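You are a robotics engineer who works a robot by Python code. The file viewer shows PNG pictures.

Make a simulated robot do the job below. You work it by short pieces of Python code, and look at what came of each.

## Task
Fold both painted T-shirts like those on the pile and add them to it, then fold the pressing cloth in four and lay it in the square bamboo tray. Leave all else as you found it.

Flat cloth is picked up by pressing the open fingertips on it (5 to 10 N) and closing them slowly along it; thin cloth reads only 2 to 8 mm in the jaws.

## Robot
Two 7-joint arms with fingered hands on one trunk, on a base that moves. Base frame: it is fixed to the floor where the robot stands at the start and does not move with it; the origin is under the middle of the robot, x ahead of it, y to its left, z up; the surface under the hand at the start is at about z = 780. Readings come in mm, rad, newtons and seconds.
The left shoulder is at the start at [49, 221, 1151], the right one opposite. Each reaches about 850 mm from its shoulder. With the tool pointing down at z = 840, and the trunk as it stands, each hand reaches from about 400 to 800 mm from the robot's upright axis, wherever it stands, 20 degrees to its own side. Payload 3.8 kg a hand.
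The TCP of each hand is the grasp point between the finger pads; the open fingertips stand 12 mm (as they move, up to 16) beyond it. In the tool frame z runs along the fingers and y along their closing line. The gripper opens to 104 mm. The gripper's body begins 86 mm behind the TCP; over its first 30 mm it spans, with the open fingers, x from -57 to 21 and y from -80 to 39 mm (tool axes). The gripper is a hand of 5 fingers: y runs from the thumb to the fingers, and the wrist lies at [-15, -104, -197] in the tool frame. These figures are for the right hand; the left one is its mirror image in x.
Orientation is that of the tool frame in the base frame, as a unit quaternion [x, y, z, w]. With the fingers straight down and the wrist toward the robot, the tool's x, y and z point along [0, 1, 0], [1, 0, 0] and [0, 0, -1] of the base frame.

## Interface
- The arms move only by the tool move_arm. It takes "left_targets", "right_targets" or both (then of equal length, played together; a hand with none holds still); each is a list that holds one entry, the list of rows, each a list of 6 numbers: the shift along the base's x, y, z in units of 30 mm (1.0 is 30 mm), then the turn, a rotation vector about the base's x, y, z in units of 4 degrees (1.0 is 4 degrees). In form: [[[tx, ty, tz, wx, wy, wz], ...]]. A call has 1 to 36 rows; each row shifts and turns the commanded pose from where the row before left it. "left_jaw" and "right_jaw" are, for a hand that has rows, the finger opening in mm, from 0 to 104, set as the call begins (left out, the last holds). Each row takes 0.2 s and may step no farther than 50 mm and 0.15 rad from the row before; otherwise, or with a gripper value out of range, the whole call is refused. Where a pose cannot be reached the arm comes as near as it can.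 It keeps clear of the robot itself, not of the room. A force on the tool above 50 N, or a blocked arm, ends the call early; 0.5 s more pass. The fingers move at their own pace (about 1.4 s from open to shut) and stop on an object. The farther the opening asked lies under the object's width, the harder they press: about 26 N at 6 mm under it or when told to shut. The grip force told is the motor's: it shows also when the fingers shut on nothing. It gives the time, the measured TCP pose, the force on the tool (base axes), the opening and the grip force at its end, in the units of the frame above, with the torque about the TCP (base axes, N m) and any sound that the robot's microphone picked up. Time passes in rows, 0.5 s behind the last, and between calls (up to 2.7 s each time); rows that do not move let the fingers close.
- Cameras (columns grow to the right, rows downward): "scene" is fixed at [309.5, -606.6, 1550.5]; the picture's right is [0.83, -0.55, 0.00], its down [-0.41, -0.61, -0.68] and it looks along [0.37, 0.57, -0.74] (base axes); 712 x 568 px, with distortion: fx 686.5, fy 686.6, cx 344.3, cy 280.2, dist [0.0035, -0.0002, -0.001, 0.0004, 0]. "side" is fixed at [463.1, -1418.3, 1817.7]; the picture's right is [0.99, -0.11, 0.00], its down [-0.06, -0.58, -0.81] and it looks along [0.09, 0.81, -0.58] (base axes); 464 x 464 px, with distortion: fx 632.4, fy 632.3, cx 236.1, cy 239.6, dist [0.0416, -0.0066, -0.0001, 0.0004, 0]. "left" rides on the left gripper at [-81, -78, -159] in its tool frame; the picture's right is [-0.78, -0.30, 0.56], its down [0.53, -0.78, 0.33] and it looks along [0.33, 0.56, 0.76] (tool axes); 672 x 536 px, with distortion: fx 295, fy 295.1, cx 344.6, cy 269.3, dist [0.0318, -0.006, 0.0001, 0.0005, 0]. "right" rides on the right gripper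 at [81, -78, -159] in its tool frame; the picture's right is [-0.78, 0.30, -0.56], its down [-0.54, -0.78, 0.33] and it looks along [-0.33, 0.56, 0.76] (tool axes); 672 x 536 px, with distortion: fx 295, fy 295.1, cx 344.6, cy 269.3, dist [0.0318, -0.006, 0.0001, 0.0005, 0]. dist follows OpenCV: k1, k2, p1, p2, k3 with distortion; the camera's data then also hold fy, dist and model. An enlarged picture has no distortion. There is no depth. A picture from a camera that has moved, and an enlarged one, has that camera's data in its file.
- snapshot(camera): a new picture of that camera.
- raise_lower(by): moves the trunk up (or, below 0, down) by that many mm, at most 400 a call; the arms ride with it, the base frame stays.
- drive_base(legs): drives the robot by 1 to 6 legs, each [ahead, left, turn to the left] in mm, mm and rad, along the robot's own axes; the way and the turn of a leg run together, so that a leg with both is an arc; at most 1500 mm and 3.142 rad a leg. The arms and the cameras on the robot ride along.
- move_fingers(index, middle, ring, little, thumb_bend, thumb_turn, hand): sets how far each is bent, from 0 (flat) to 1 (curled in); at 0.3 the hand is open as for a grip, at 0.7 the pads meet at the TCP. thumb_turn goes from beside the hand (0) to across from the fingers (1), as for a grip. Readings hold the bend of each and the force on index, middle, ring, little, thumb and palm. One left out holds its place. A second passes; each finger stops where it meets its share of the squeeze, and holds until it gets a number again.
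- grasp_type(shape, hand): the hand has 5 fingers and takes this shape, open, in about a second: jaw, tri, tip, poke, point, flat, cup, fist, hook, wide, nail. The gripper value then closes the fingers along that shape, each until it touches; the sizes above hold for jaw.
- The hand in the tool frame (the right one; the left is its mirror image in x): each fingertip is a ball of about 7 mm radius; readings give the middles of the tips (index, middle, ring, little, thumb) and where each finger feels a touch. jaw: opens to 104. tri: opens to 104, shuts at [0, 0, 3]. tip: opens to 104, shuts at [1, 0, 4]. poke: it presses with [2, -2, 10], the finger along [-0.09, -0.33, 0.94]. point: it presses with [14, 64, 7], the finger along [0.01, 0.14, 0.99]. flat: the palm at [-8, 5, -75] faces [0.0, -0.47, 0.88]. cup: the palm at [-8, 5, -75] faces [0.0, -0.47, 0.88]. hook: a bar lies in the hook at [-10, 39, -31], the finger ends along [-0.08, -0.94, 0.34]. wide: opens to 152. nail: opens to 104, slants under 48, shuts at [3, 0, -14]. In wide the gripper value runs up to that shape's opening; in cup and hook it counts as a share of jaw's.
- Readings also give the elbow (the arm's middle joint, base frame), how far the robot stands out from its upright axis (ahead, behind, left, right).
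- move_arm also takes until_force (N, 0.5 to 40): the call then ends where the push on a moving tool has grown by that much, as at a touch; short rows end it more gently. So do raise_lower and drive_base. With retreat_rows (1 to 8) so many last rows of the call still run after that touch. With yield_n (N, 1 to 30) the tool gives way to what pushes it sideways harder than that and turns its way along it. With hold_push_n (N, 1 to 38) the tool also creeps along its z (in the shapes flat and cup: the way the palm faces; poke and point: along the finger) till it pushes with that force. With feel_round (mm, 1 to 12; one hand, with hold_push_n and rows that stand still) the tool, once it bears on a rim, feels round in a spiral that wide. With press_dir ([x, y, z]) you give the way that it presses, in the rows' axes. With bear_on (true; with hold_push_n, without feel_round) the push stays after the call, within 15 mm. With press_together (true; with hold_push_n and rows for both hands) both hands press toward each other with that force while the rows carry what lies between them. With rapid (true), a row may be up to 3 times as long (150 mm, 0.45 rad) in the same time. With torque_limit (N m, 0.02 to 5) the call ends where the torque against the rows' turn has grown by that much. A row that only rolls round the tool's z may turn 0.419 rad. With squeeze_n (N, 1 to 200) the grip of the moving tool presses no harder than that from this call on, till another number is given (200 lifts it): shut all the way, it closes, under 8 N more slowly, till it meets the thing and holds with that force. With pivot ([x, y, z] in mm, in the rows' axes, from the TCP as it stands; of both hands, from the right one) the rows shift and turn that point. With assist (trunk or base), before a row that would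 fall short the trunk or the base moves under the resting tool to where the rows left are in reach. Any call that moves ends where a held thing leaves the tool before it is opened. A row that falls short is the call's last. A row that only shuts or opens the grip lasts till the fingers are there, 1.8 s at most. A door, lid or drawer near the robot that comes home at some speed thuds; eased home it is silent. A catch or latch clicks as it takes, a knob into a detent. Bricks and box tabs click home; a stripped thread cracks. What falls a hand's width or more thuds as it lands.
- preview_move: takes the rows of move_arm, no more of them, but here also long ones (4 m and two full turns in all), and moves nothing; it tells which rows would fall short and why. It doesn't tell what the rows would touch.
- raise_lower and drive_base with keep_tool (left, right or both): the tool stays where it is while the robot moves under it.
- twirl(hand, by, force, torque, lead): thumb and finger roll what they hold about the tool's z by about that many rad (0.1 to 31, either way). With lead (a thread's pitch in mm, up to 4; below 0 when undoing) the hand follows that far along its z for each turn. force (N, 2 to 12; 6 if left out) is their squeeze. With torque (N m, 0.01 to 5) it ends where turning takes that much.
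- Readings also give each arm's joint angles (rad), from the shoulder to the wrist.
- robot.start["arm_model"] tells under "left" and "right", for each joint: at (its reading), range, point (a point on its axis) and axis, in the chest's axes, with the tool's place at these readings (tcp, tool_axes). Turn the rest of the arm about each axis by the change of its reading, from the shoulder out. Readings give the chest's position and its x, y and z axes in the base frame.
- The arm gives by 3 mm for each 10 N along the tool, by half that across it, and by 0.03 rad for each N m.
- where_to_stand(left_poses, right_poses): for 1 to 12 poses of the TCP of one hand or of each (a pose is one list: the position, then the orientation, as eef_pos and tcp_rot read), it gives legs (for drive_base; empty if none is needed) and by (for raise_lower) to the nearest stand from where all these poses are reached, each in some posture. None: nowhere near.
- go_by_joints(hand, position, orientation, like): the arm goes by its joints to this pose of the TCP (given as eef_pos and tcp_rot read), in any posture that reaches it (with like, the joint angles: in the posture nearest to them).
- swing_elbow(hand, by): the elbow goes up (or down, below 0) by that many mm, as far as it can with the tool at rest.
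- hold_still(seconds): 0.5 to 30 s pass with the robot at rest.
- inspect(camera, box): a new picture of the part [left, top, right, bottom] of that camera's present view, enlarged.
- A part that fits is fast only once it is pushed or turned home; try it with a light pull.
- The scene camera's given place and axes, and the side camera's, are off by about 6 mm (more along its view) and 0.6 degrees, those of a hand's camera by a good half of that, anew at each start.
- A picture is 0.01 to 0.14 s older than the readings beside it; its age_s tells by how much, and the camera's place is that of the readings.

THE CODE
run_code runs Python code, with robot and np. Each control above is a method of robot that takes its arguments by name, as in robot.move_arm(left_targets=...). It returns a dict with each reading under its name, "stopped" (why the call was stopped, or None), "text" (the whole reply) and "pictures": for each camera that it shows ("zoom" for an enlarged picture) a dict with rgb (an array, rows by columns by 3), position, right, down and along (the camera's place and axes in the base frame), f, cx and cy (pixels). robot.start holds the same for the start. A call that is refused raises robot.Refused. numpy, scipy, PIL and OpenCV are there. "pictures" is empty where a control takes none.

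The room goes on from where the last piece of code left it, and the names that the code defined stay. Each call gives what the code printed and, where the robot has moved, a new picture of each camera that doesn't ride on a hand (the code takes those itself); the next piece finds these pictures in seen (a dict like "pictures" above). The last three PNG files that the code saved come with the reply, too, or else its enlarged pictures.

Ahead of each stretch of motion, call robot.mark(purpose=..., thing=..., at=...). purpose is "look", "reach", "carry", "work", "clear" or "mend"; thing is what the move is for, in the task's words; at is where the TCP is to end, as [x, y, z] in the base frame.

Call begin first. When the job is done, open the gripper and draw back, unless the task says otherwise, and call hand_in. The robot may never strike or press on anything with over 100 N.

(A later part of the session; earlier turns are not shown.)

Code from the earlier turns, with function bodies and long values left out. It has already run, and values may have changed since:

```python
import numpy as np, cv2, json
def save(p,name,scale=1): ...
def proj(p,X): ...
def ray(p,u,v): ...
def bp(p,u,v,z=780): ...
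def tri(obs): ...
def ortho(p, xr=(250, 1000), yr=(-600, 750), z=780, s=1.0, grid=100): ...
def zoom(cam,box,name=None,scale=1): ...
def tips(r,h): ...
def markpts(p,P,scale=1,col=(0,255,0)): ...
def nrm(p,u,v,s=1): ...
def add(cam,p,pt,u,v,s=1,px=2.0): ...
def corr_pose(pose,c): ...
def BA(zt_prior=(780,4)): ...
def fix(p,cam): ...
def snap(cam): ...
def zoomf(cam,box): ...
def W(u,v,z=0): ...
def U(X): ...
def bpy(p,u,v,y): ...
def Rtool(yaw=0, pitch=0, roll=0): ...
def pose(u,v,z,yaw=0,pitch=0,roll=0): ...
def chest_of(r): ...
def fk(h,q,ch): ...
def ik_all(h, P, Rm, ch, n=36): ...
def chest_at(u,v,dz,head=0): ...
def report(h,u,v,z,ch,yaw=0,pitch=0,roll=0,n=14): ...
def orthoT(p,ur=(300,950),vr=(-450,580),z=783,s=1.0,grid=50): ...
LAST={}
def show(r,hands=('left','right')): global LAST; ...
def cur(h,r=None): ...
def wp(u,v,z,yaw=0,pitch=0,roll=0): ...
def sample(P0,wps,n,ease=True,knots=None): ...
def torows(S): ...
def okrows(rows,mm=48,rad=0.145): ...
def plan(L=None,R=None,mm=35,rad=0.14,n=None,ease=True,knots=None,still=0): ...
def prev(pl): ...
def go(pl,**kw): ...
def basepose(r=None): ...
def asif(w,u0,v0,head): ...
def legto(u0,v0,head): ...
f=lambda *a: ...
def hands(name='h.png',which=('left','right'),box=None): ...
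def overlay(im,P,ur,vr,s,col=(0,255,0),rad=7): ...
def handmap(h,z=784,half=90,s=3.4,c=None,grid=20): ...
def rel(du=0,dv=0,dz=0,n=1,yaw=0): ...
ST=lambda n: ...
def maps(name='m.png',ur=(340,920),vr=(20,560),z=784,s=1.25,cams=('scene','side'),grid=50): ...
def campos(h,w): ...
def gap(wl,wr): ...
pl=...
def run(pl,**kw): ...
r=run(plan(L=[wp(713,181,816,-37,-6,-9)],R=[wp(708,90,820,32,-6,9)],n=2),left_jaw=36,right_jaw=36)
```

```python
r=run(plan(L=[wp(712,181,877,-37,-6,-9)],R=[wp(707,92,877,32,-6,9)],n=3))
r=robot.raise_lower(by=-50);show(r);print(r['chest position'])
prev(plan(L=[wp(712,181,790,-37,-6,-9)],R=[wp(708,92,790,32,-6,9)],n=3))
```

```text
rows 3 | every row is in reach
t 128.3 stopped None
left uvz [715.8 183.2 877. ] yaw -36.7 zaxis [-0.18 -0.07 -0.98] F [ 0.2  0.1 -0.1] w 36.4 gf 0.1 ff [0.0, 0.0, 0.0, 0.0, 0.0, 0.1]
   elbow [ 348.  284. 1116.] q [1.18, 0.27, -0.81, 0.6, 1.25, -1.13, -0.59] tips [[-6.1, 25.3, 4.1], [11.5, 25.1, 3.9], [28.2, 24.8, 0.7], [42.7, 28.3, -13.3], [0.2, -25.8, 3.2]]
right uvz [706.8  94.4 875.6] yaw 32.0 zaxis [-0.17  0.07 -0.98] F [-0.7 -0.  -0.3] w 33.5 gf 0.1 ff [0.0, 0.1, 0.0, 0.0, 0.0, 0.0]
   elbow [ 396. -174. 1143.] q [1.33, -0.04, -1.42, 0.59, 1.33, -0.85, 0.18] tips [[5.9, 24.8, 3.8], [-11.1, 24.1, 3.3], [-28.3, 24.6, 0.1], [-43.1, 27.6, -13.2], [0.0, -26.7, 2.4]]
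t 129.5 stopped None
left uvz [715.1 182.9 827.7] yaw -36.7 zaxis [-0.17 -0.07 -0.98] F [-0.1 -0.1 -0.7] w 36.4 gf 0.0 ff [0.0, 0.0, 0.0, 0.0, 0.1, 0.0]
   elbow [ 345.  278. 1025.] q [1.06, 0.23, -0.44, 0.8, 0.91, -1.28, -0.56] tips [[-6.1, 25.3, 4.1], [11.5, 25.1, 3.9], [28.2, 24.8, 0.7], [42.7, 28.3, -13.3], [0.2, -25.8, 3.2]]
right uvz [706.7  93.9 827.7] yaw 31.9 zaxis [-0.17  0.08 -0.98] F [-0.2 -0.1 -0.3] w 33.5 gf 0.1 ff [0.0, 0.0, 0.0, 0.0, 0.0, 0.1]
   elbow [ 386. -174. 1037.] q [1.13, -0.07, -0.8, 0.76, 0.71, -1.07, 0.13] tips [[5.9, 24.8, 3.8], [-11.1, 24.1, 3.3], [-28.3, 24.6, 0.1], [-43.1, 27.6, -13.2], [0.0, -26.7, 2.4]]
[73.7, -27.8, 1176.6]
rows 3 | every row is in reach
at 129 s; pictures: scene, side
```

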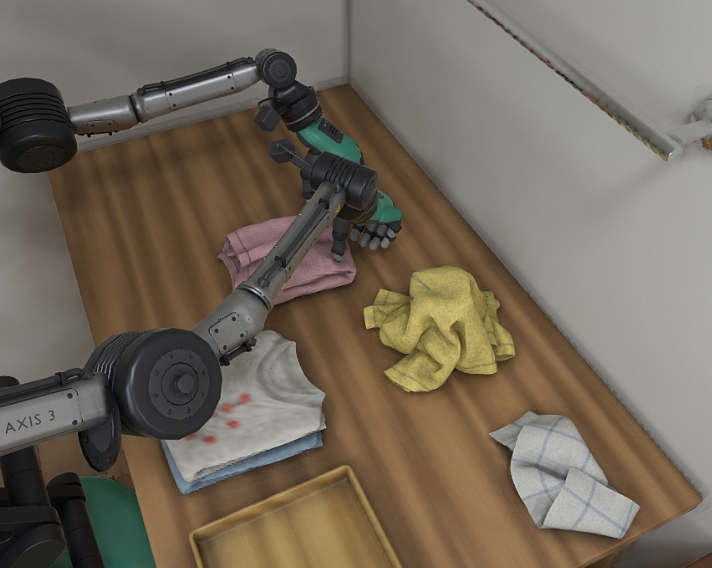

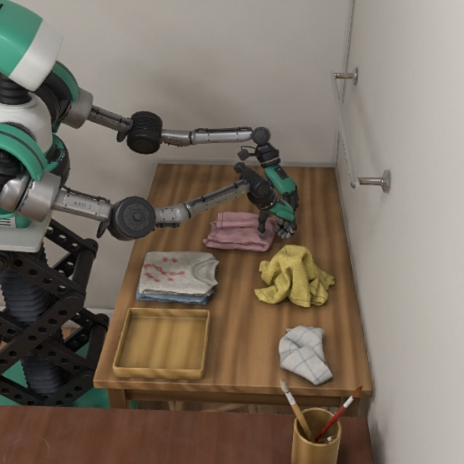

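```python
robot.mark(purpose='reach',thing='folded pink T-shirt, both corners of its fold',at=list(W(695,85,797)))
r=run(plan(L=[wp(713,179,804,-37,-6,-9)],R=[wp(708,92,804,32,-6,9)],n=3,still=3),hold_push_n=7)
print(gap(cur('left'),cur('right')))
if min(r['left_ft_force'][2],r['right_ft_force'][2])>4:
    r=go(dict(left_targets=[rel(-13,9,-1,2)+ST(4)],right_targets=[rel(-14,-8,-1,2)+ST(4)]),hold_push_n=7,left_jaw=0,right_jaw=0)
hands();save(zoom('side',[225,190,305,260]),'b.png',2)
```

```text
rows 6 | every row is in reach
t 131.2 stopped None
left uvz [711.  176.6 796.1] yaw -36.9 zaxis [-0.17 -0.06 -0.98] F [0.3 0.  6.9] w 36.5 gf 0.1 ff [0.0, 5.1, 0.0, 0.1, 0.0, 0.1]
   elbow [ 345.  273. 1024.] q [1.04, 0.2, -0.45, 0.73, 0.9, -1.2, -0.6] tips [[-6.1, 25.3, 4.1], [10.9, 23.8, 3.5], [28.2, 24.8, 0.7], [42.7, 28.3, -13.3], [0.2, -25.8, 3.2]]
right uvz [706.8  91.8 794.3] yaw 31.8 zaxis [-0.17  0.08 -0.98] F [ 1.1 -0.8  6.3] w 38.6 gf 10.4 ff [0.1, 4.1, 0.0, 0.1, 0.1, 0.0]
   elbow [ 382. -166. 1037.] q [1.12, -0.11, -0.8, 0.65, 0.71, -0.98, 0.08] tips [[5.9, 24.8, 3.8], [-11.3, 23.4, 2.7], [-28.3, 24.6, 0.1], [-43.2, 26.4, -11.9], [0.2, -25.7, 2.3]]
(np.float64(9.0), (np.int64(2), np.int64(2)))
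t 133.1 stopped None
left uvz [698.5 185.6 795.8] yaw -36.9 zaxis [-0.18 -0.06 -0.98] F [ 1.8 -2.6  7.2] w 4.8 gf 0.1 ff [0.0, 1.8, 0.0, 0.1, 0.0, 0.1]
   elbow [ 331.  285. 1006.] q [0.98, 0.25, -0.44, 0.85, 0.91, -1.24, -0.57] tips [[-6.6, 8.2, 4.2], [11.2, 6.9, 5.7], [28.2, 2.0, 0.8], [42.3, 2.9, -11.1], [-0.9, -17.2, 3.8]]
right uvz [692.5  86.2 793.7] yaw 32.1 zaxis [-0.16  0.08 -0.98] F [1.9 2.9 7.6] w 10.6 gf 26.1 ff [0.1, 1.7, 0.1, 0.1, 0.0, 0.1]
   elbow [ 374. -186. 1015.] q [1.04, -0.03, -0.81, 0.83, 0.68, -1.02, 0.14] tips [[6.1, 13.4, 3.5], [-10.6, 12.0, 2.5], [-27.0, 7.7, 0.3], [-42.0, 9.2, -11.7], [2.0, -3.2, -0.5]]
at 134 s; pictures: scene, side, h.png, b.png
```

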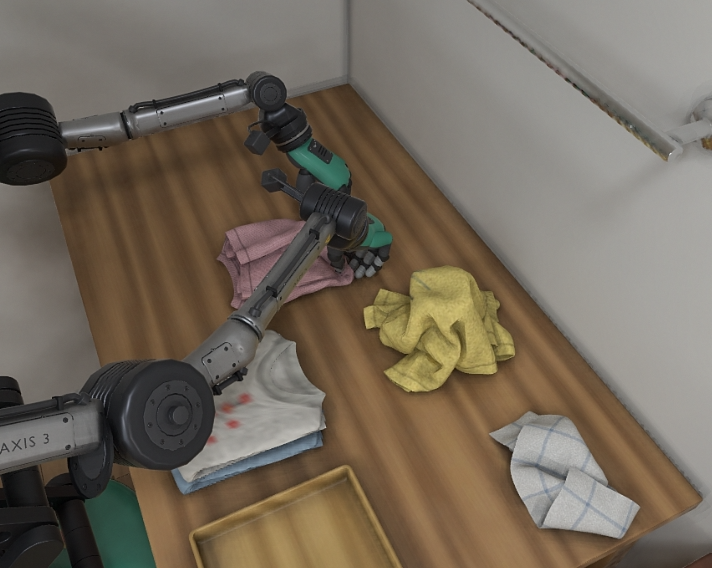

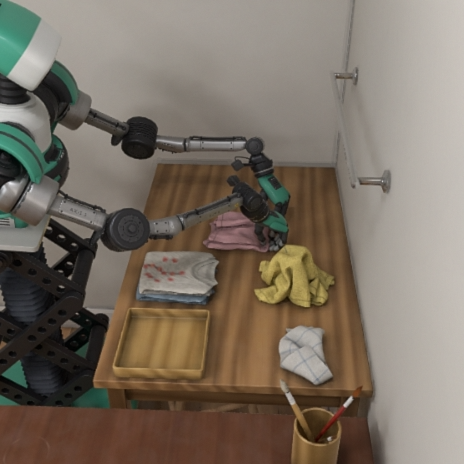

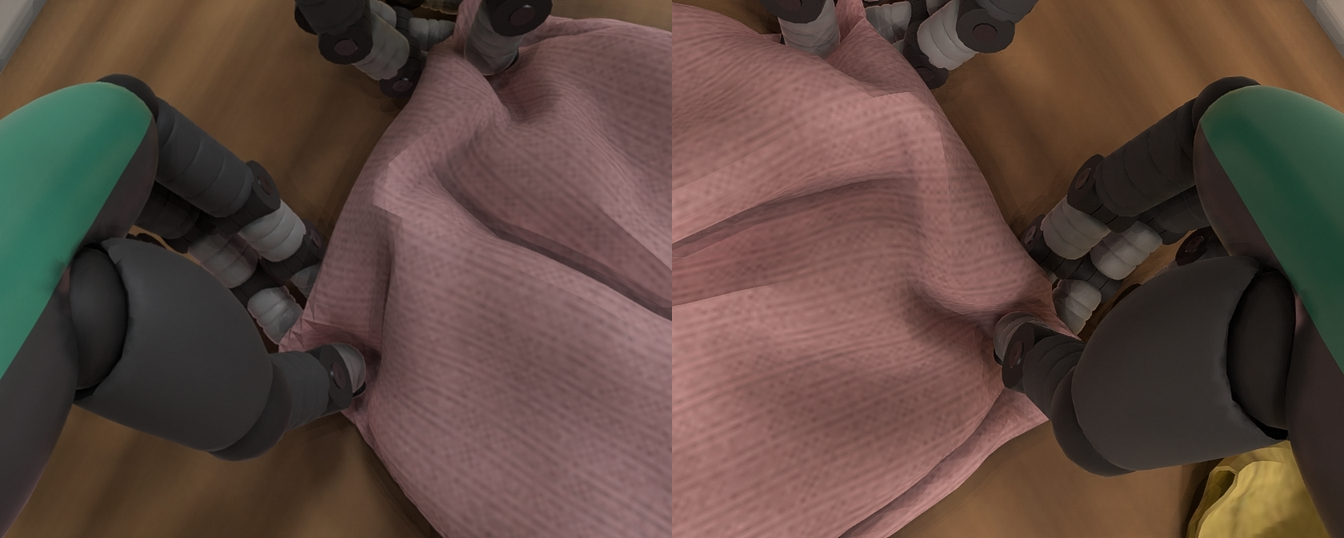

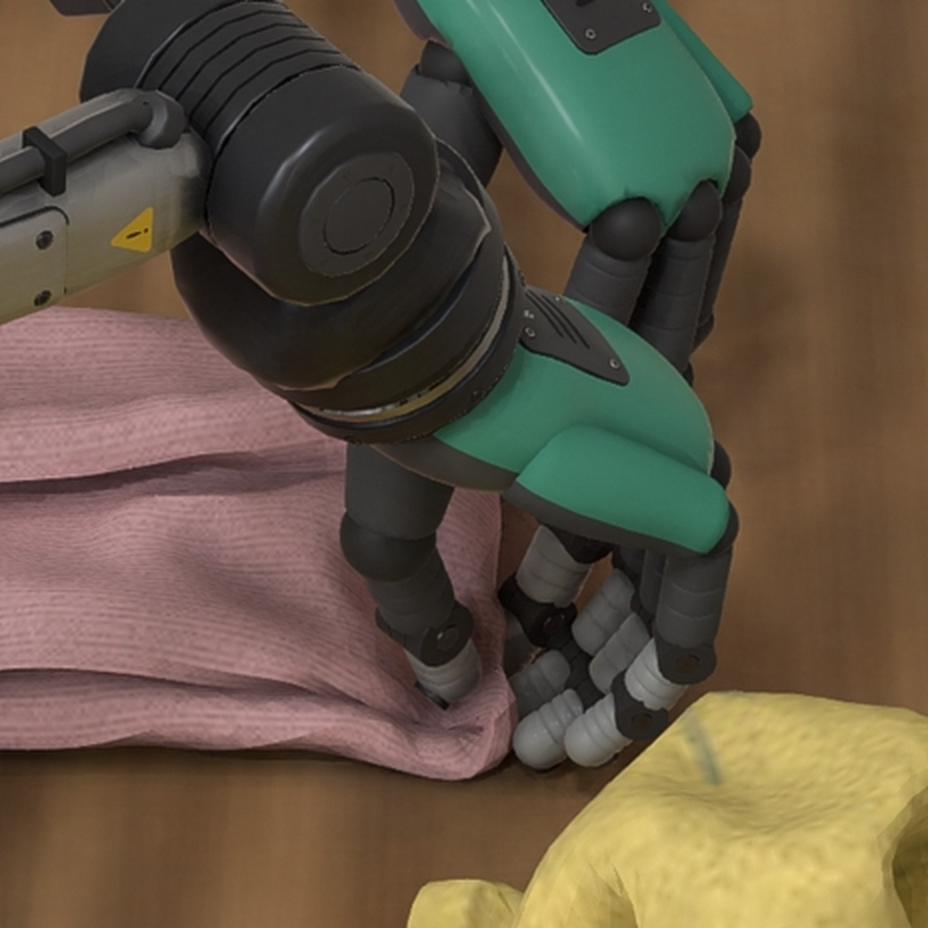

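```python
robot.mark(purpose='carry',thing='folded pink T-shirt to the pile',at=list(W(398,-130,845)))
def two(u,v,z,sp=112,yaw=28,pitch=0,roll=11,dy=0):
    c,s=np.cos(np.radians(dy)),np.sin(np.radians(dy))
    return wp(u-s*sp/2,v+c*sp/2,z,-yaw+dy,pitch,-roll),wp(u+s*sp/2,v-c*sp/2,z,yaw+dy,pitch,roll)
def plan2(ws,**kw): return plan(L=[w[0] for w in ws],R=[w[1] for w in ws],**kw)
ws=[two(690,136,830,104,34,-6,9,-3),two(660,136,905,110,31,-3,10,-2),two(622,130,985,112,28,0,11),two(618,100,1012,112,28,3,11)]
print([gap(*w)[0] for w in ws])
pl=plan2(ws,mm=26)
for v in pl.values(): v[0][:0]=ST(1)
r=run(pl)
save(zoom('side',[165,140,305,280]),'a.png',2);save(zoom('scene',[190,100,420,320]),'b.png',1.3);hands()
```

```text
[np.float64(29.0), np.float64(42.0), np.float64(50.0), np.float64(54.0)]
rows 14 | every row is in reach
t 137.3 stopped None
left uvz [ 616.8  155.6 1006.1] yaw -28.2 zaxis [-0.05 -0.19 -0.98] F [ 0.5 -6.5 -0.4] w 0.0 gf 26.1 ff [0.0, 0.0, 0.0, 0.0, 0.0, 0.0]
   elbow [292. 335. 990.] q [0.84, 0.43, -0.28, 1.75, 0.93, -1.61, 0.04] tips [[-6.3, 6.6, 4.6], [5.9, 5.4, 4.9], [28.3, -0.2, 0.4], [42.9, 1.9, -11.5], [-4.0, -9.3, 1.9]]
right uvz [ 616.7   43.1 1006.1] yaw 28.4 zaxis [-0.06  0.18 -0.98] F [-0.2  6.7 -0.5] w 1.5 gf 26.3 ff [0.0, 0.0, 0.0, 0.0, 0.1, 0.1]
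   elbow [ 385. -290. 1024.] q [1.06, 0.31, -0.75, 1.73, 0.76, -1.48, 0.56] tips [[3.1, 12.7, 4.4], [-12.3, 8.2, 4.8], [-27.4, 2.1, -0.1], [-43.0, 3.6, -11.8], [2.9, -2.8, 0.0]]
at 138 s; pictures: scene, side, a.png, b.png, h.png
```

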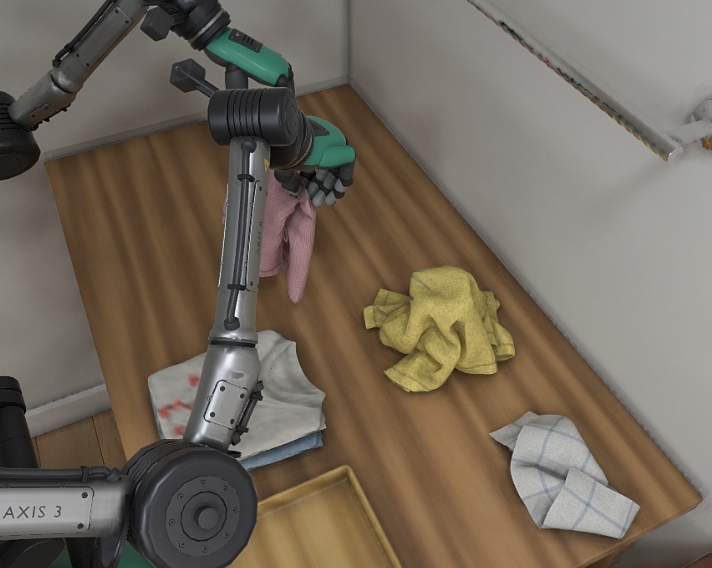

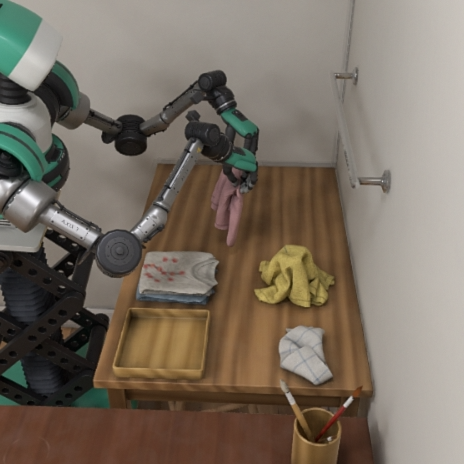

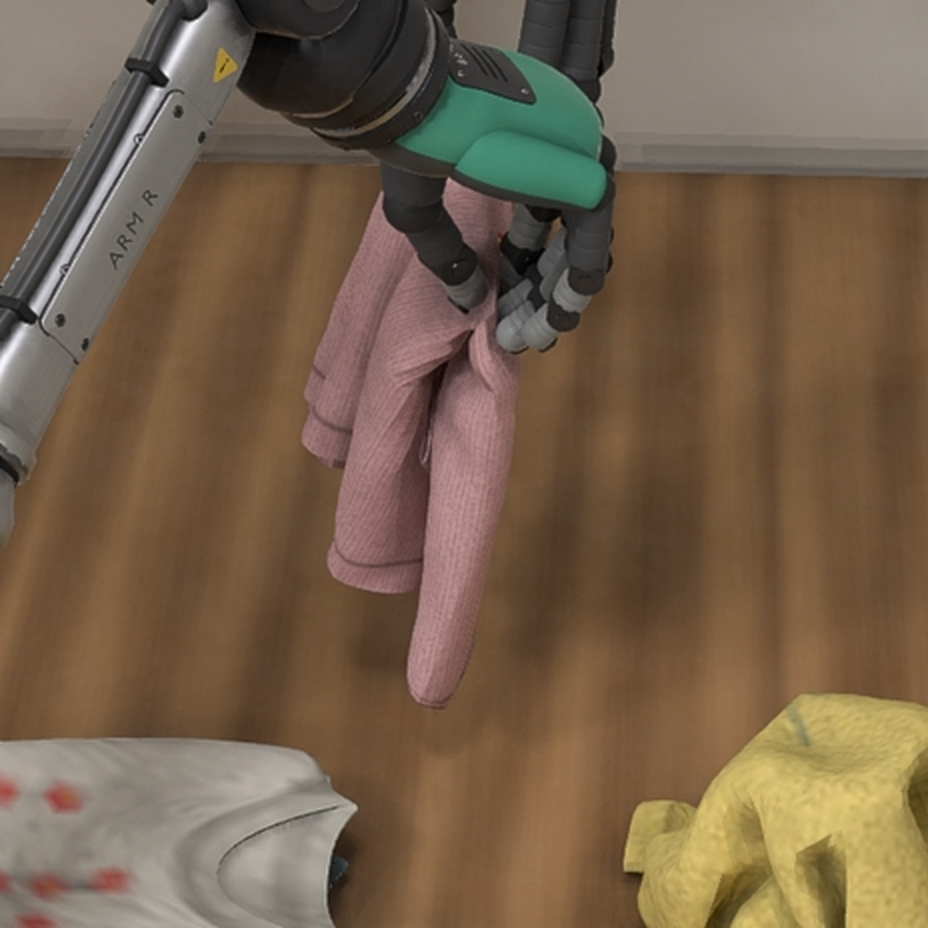

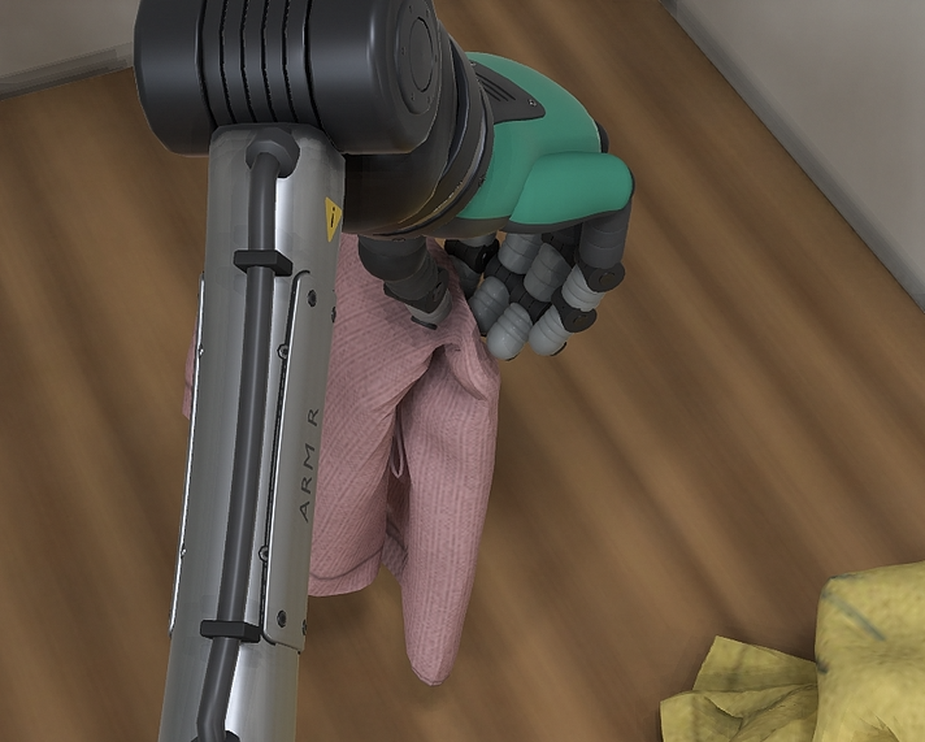

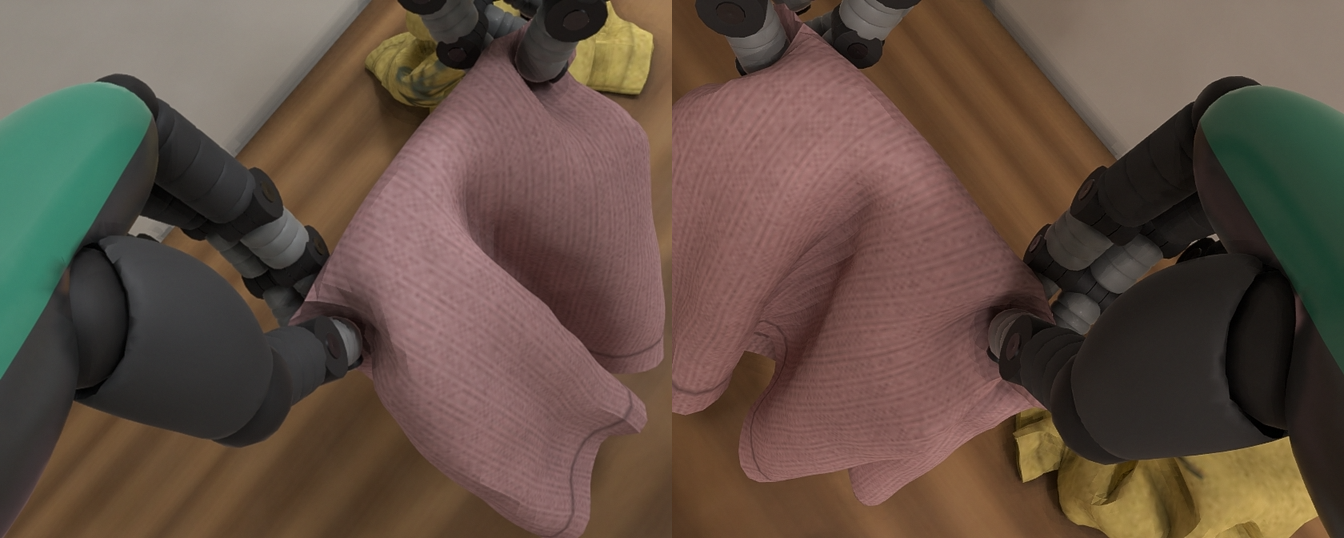

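```python
pS=zoomf('side',[165,140,305,280]);pC=zoomf('scene',[190,100,420,320]);pLh=zoomf('left',[240,170,480,420]);pRh=zoomf('right',[210,170,450,420])
for n,o in {'chest right tip':[(pS,432/2,707/2),(pC,432/1.3,685/1.3),(pRh,872-672,504)],'hem right front':[(pS,329/2,572/2),(pRh,745-672,470),(pLh,660,365)],'hem left inner':[(pRh,690-672,412),(pLh,645,425)],'hem left outer':[(pS,304/2,410/2),(pLh,575,535)]}.items():
    X,e=tri(o);print(n,U(X).round(),e)
```

```text
chest right tip [596.  25. 824.] [3.2 1.8 2.5]
hem right front [556.  72. 855.] [0.5 0.6 0.8]
hem left inner [548. 102. 872.] [2. 2.]
hem left outer [541. 154. 882.] [1.7 1.7]
at 138 s; pictures: 340_zoom.png, 341_zoom.png, 342_zoom.png
```

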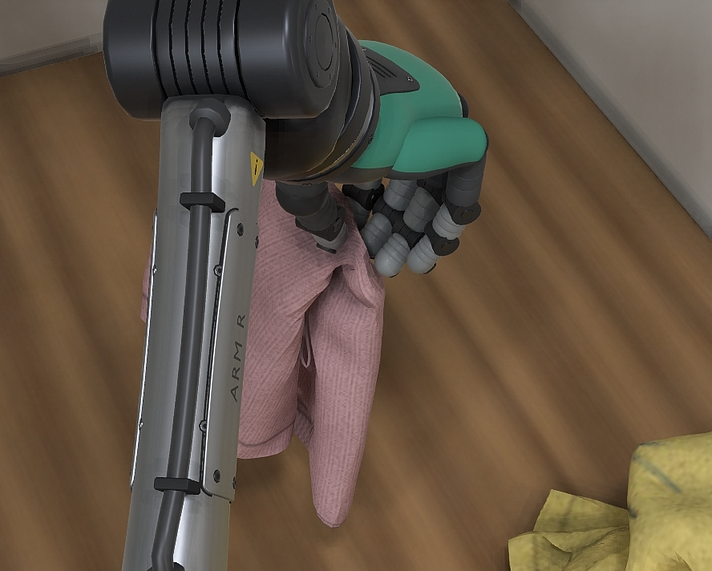

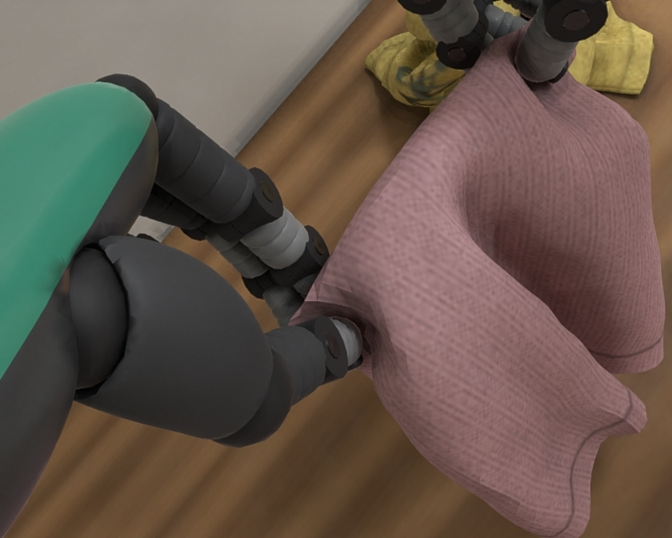

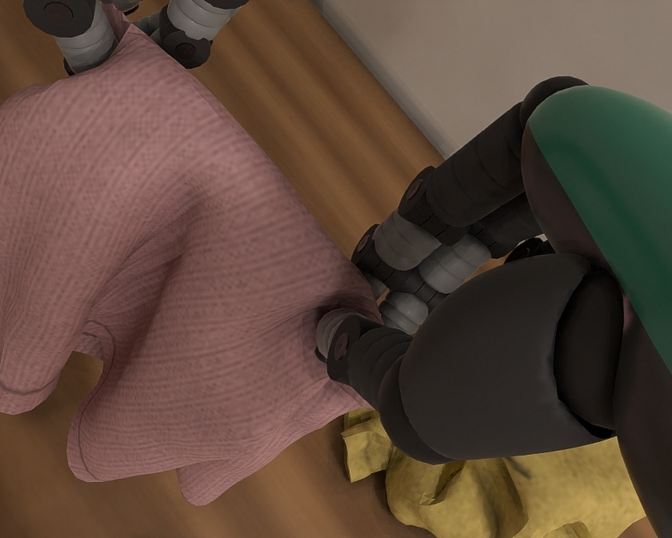

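```python
A=[two(630,20,1018,107,28,15,11),two(655,-68,1005,107,28,28,11),two(660,-74,978,107,28,30,11)]
B=[two(635,-74,961,107,28,30,11),two(600,-74,952,107,28,30,11),two(560,-74,940,107,28,30,11),two(500,-74,905,107,28,26,11),two(440,-74,868,107,28,20,11),two(397,-74,846,107,28,15,11)]
print([gap(*w)[0] for w in A+B])
prev(plan2(A+B+[two(350,-74,850,107,28,0,11)],n=36))
r=run(plan2(A,mm=26))
save(zoom('side',[165,180,305,320]),'a.png',2);save(zoom('scene',[220,220,450,440]),'b.png',1.3);hands()
```

```text
[np.float64(58.0), np.float64(59.0), np.float64(59.0), np.float64(59.0), np.float64(59.0), np.float64(59.0), np.float64(59.0), np.float64(58.0), np.float64(58.0)]
rows 36 | right hand would fall short: row 27, 28, 29, 30, 31, 32, 33, 34, 35, 36 (row 27: joint 4 at its end (1 is at the shoulder); short by 15.0 mm and 0.017 rad; the last pose is in reach with the trunk moved by 100.0 mm; with assist the robot looks for a place from which the rows are in reach)
rows 13 | every row is in reach
t 141.3 stopped None
left uvz [661.8 -19.  979.7] yaw -28.0 zaxis [ 0.34 -0.4  -0.85] F [ 1.5 -2.7  0.3] w 0.0 gf 26.4 ff [0.0, 0.0, 0.0, 0.0, 0.0, 0.0]
   elbow [271. 268. 943.] q [0.68, 0.22, -0.54, 1.78, 0.6, -0.94, 0.13] tips [[-8.0, 7.5, 6.4], [12.7, 0.6, 5.3], [28.3, -0.2, 0.4], [42.9, 1.9, -11.5], [-4.9, -7.8, 3.4]]
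right uvz [ 658.9 -127.7  977.7] yaw 27.8 zaxis [ 0.35  0.4  -0.85] F [-0.4  2.3  0.1] w 1.8 gf 26.3 ff [0.1, 0.1, 0.0, 0.0, 0.0, 0.1]
   elbow [ 256. -421.  986.] q [0.51, 0.78, -0.35, 1.96, 0.95, -0.77, 0.16] tips [[2.9, 13.6, 5.2], [-12.3, 8.2, 4.8], [-27.4, 2.1, -0.1], [-43.0, 3.6, -11.8], [2.9, -2.1, -0.1]]
at 143 s; pictures: scene, side, a.png, b.png, h.png
```

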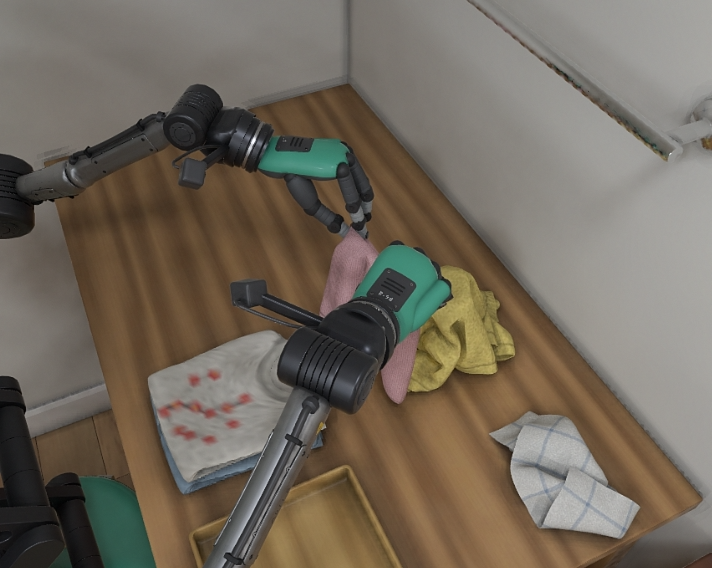

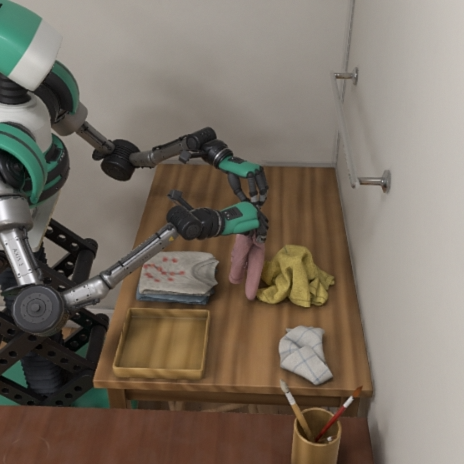

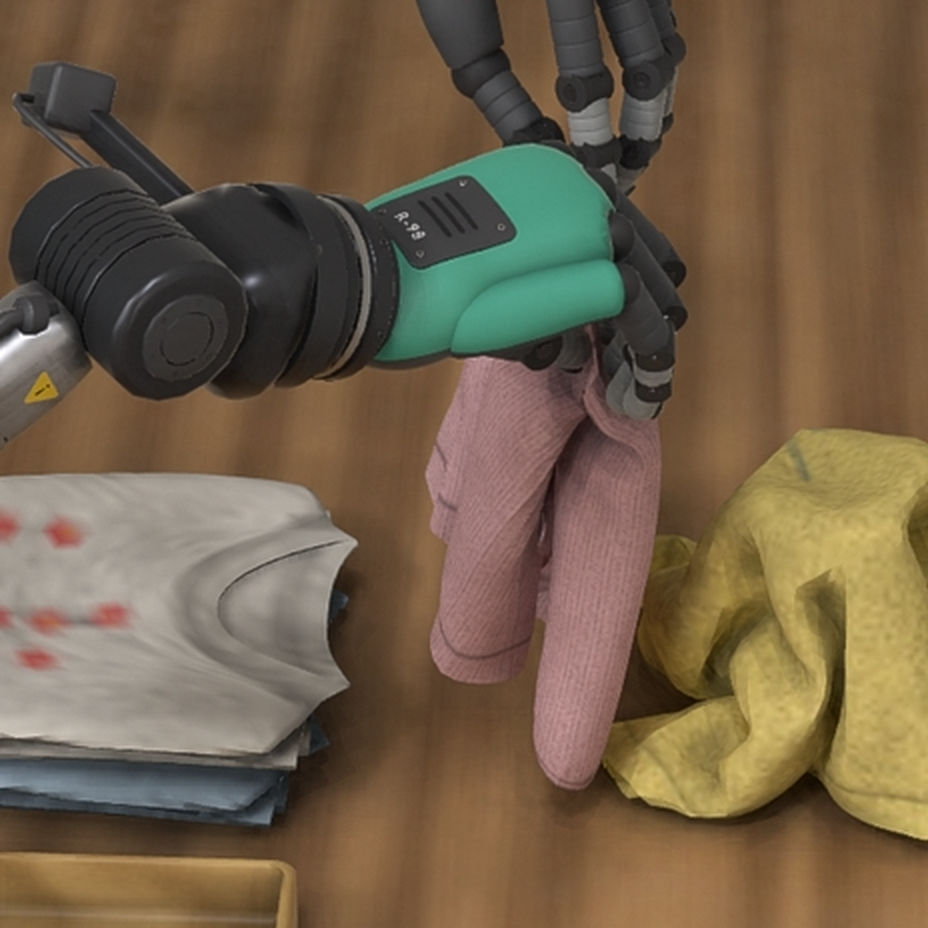

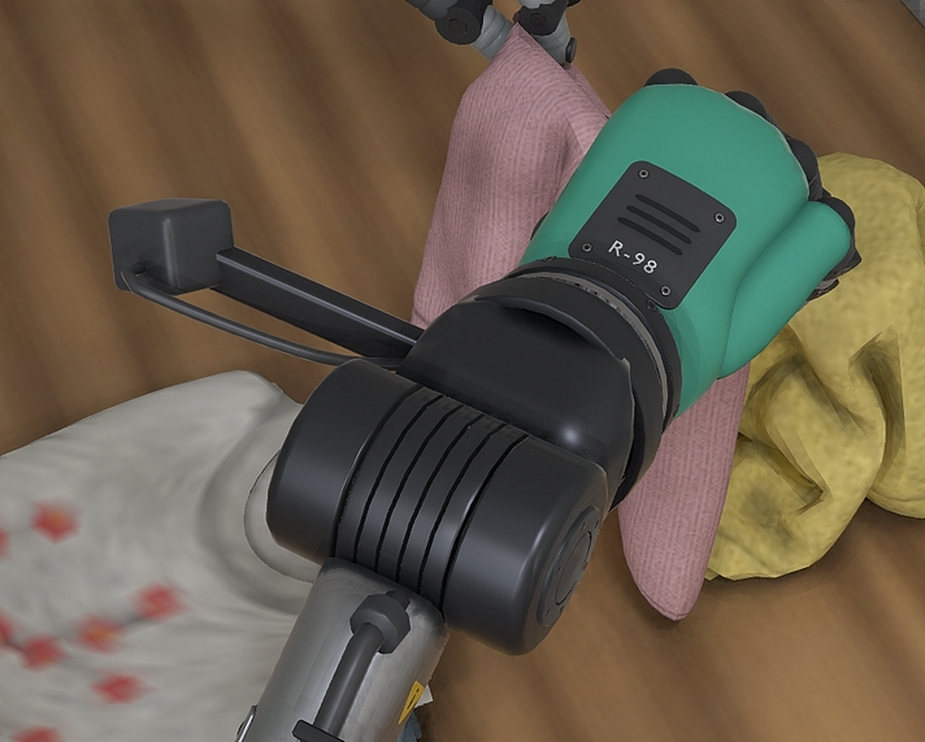

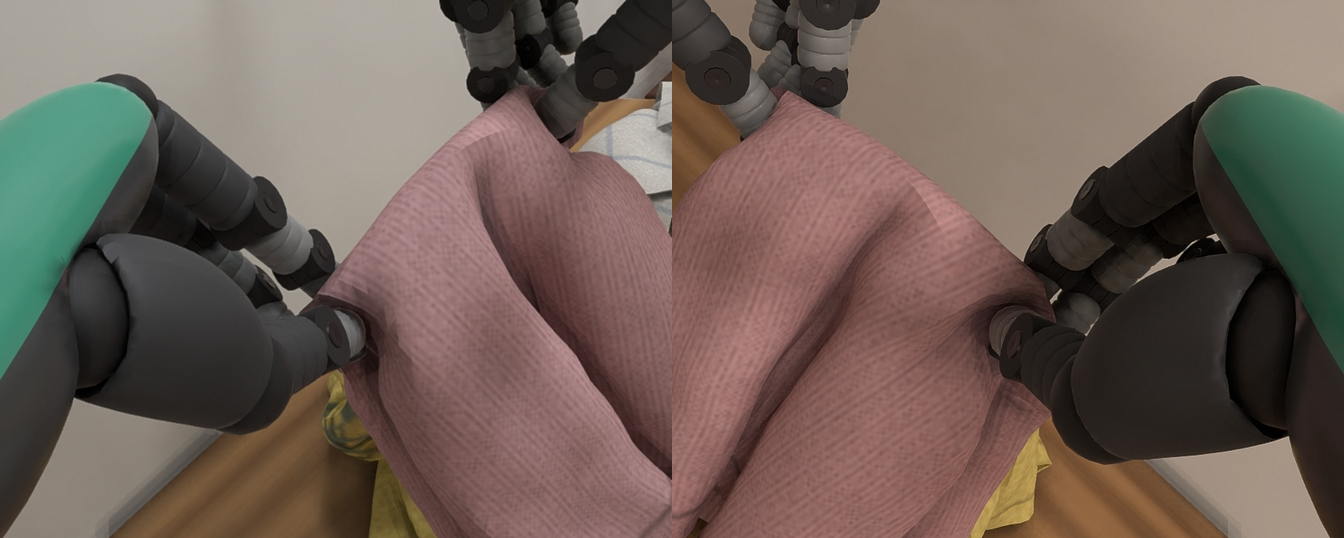

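```python
r=robot.raise_lower(by=100,keep_tool='both');show(r);print(r['chest position'])
B=[two(636,-74,959,107,28,30,11),two(600,-74,948,107,28,30,11),two(560,-74,937,107,28,28,11),two(500,-74,903,107,28,22,11),two(440,-74,868,107,28,14,11),two(397,-74,846,107,28,8,11)]
prev(plan2(B+[two(345,-74,850,107,28,0,11)],n=36))
```

```text
t 144.9 stopped None
left uvz [660.2 -20.  977.4] yaw -28.0 zaxis [ 0.34 -0.4  -0.85] F [-0.3 -1.7  0. ] w 0.0 gf 25.9 ff [0.0, 0.0, 0.1, 0.1, 0.0, 0.0]
   elbow [ 234.  263. 1034.] q [0.54, 0.23, -0.61, 1.52, 0.68, -0.65, -0.03] tips [[-8.0, 7.5, 6.4], [12.7, 0.6, 5.3], [28.3, -0.2, 0.4], [42.9, 1.9, -11.5], [-4.9, -7.8, 3.4]]
right uvz [ 659.9 -127.8  976.6] yaw 27.8 zaxis [ 0.35  0.4  -0.85] F [ 0.3  0.9 -0.6] w 1.8 gf 26.2 ff [0.0, 0.0, 0.0, 0.0, 0.1, 0.0]
   elbow [ 229. -412. 1072.] q [0.39, 0.72, -0.49, 1.72, 1.0, -0.52, -0.05] tips [[2.9, 13.6, 5.2], [-12.3, 8.2, 4.8], [-27.4, 2.1, -0.1], [-43.0, 3.6, -11.8], [2.9, -2.1, -0.1]]
[50.0, -27.0, 1276.7]
rows 36 | every row is in reach
at 145 s; pictures: scene, side
```

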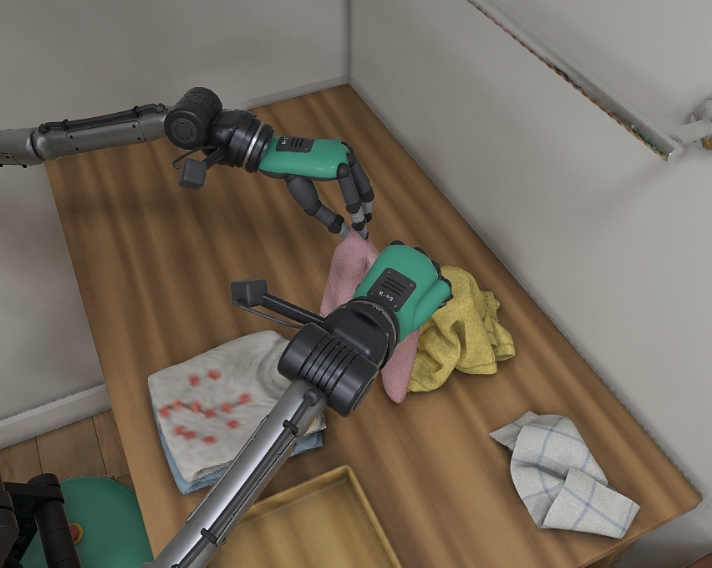

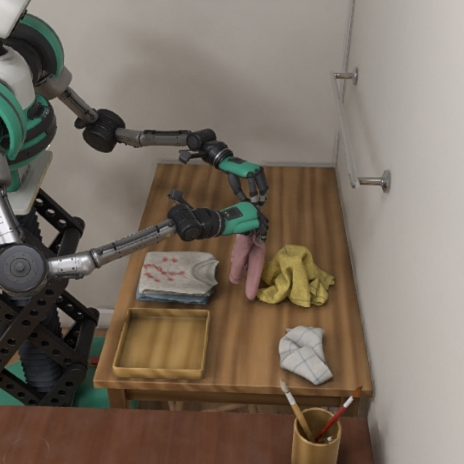

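```python
def bpv(p,u,v,vv):
    d=U(ray(p,u,v));o=U(p['position']);return o+d*(vv-o[1])/d[1]
pS=zoomf('side',[210,220,290,310]);save(pS,'a.png',2)
pL=snap('left');pR=snap('right');save(np.hstack([zoom('left',[380,300,672,536])['rgb'],zoom('right',[0,300,292,536])['rgb']]),'b.png')
p0=zoomf('side',[165,180,305,320])
for n,(a,b,vv) in {'chest tip':(570,788,-148),'hem right':(480,683,-105),'hem right front':(432,655,-100),'hem left':(440,540,-35),'hem left front':(428,480,-15)}.items(): print(n,bpv(p0,a/2,b/2,vv).round())
```

```text
chest tip [ 659. -148.  792.]
hem right [ 624. -105.  806.]
hem right front [ 605. -100.  815.]
hem left [605. -35. 820.]
hem left front [600. -15. 834.]
at 145 s; pictures: a.png, b.png
```

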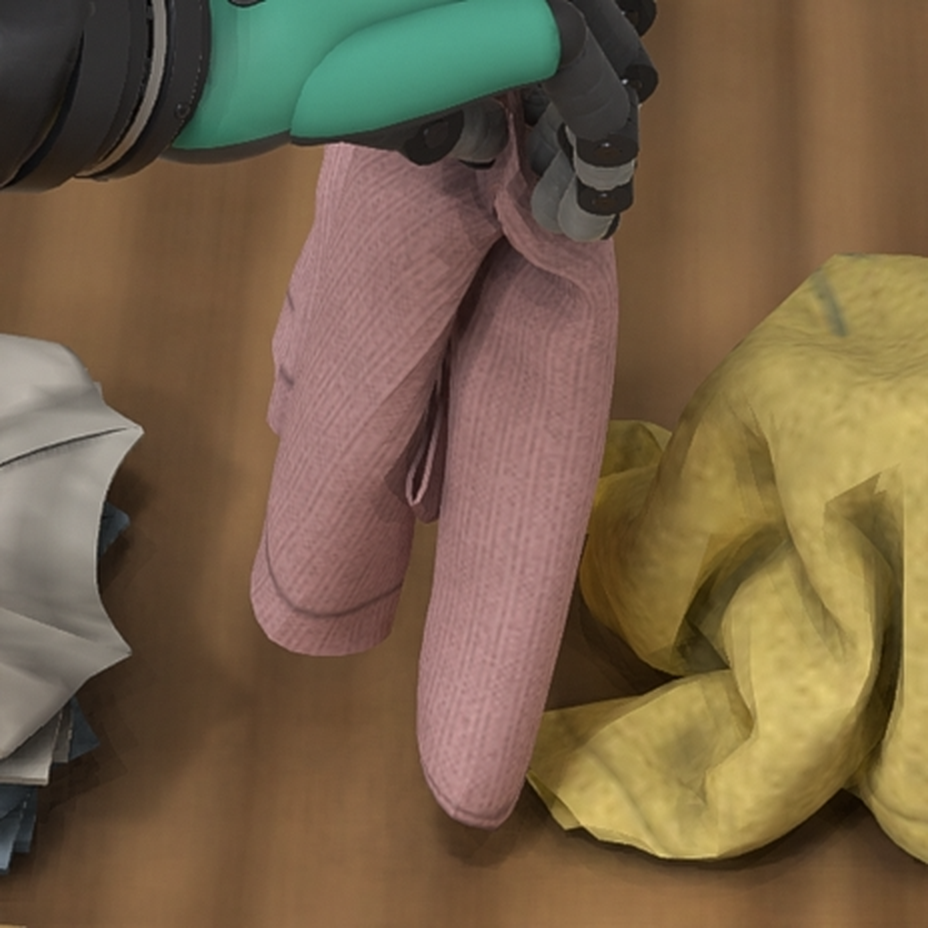

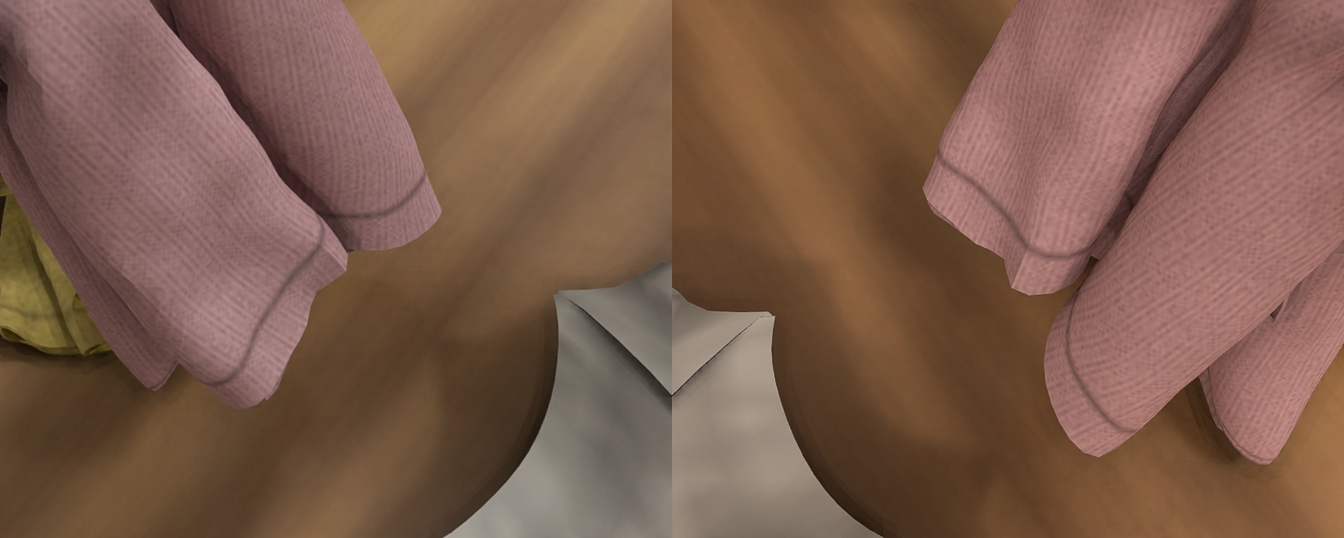

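```python
B=[two(648,-74,965,107,28,30,11),two(625,-74,952,107,28,30,11),two(590,-74,944,107,28,30,11),two(550,-74,932,107,28,28,11),two(500,-74,903,107,28,22,11),two(455,-74,876,107,28,16,11)]
r=run(plan2(B,n=13,ease=False))
save(zoom('side',[125,200,275,320]),'a.png',2);save(zoom('scene',[130,270,400,500]),'b.png',1.3);save(np.hstack([snap('left')['rgb'],snap('right')['rgb']]),'h.png')
```

```text
rows 13 | every row is in reach
t 148.2 stopped None
left uvz [454.1 -19.9 875.8] yaw -27.9 zaxis [ 0.16 -0.3  -0.94] F [ 0.3 -2.1  1.5] w 0.0 gf 25.9 ff [0.0, 0.1, 0.0, 0.0, 0.1, 0.0]
   elbow [ 78. 286. 994.] q [-0.04, 0.34, -0.61, 2.04, 0.28, -0.82, 0.17] tips [[-8.0, 7.5, 6.4], [12.7, 0.6, 5.3], [28.3, -0.2, 0.4], [42.9, 1.9, -11.5], [-4.9, -7.8, 3.4]]
right uvz [ 453.7 -127.6  877.2] yaw 27.6 zaxis [ 0.16  0.3  -0.94] F [-1.   1.5 -2.1] w 1.0 gf 11.5 ff [0.1, 0.1, 0.0, 0.0, 0.0, 0.0]
   elbow [  78. -437. 1066.] q [-0.32, 0.77, -0.28, 2.19, 0.56, -0.6, 0.23] tips [[6.8, 11.8, 6.4], [-10.8, 7.7, 4.9], [-27.4, 2.1, -0.1], [-43.0, 3.6, -11.8], [5.2, -5.0, 1.9]]
at 149 s; pictures: scene, side, a.png, b.png, h.png
```

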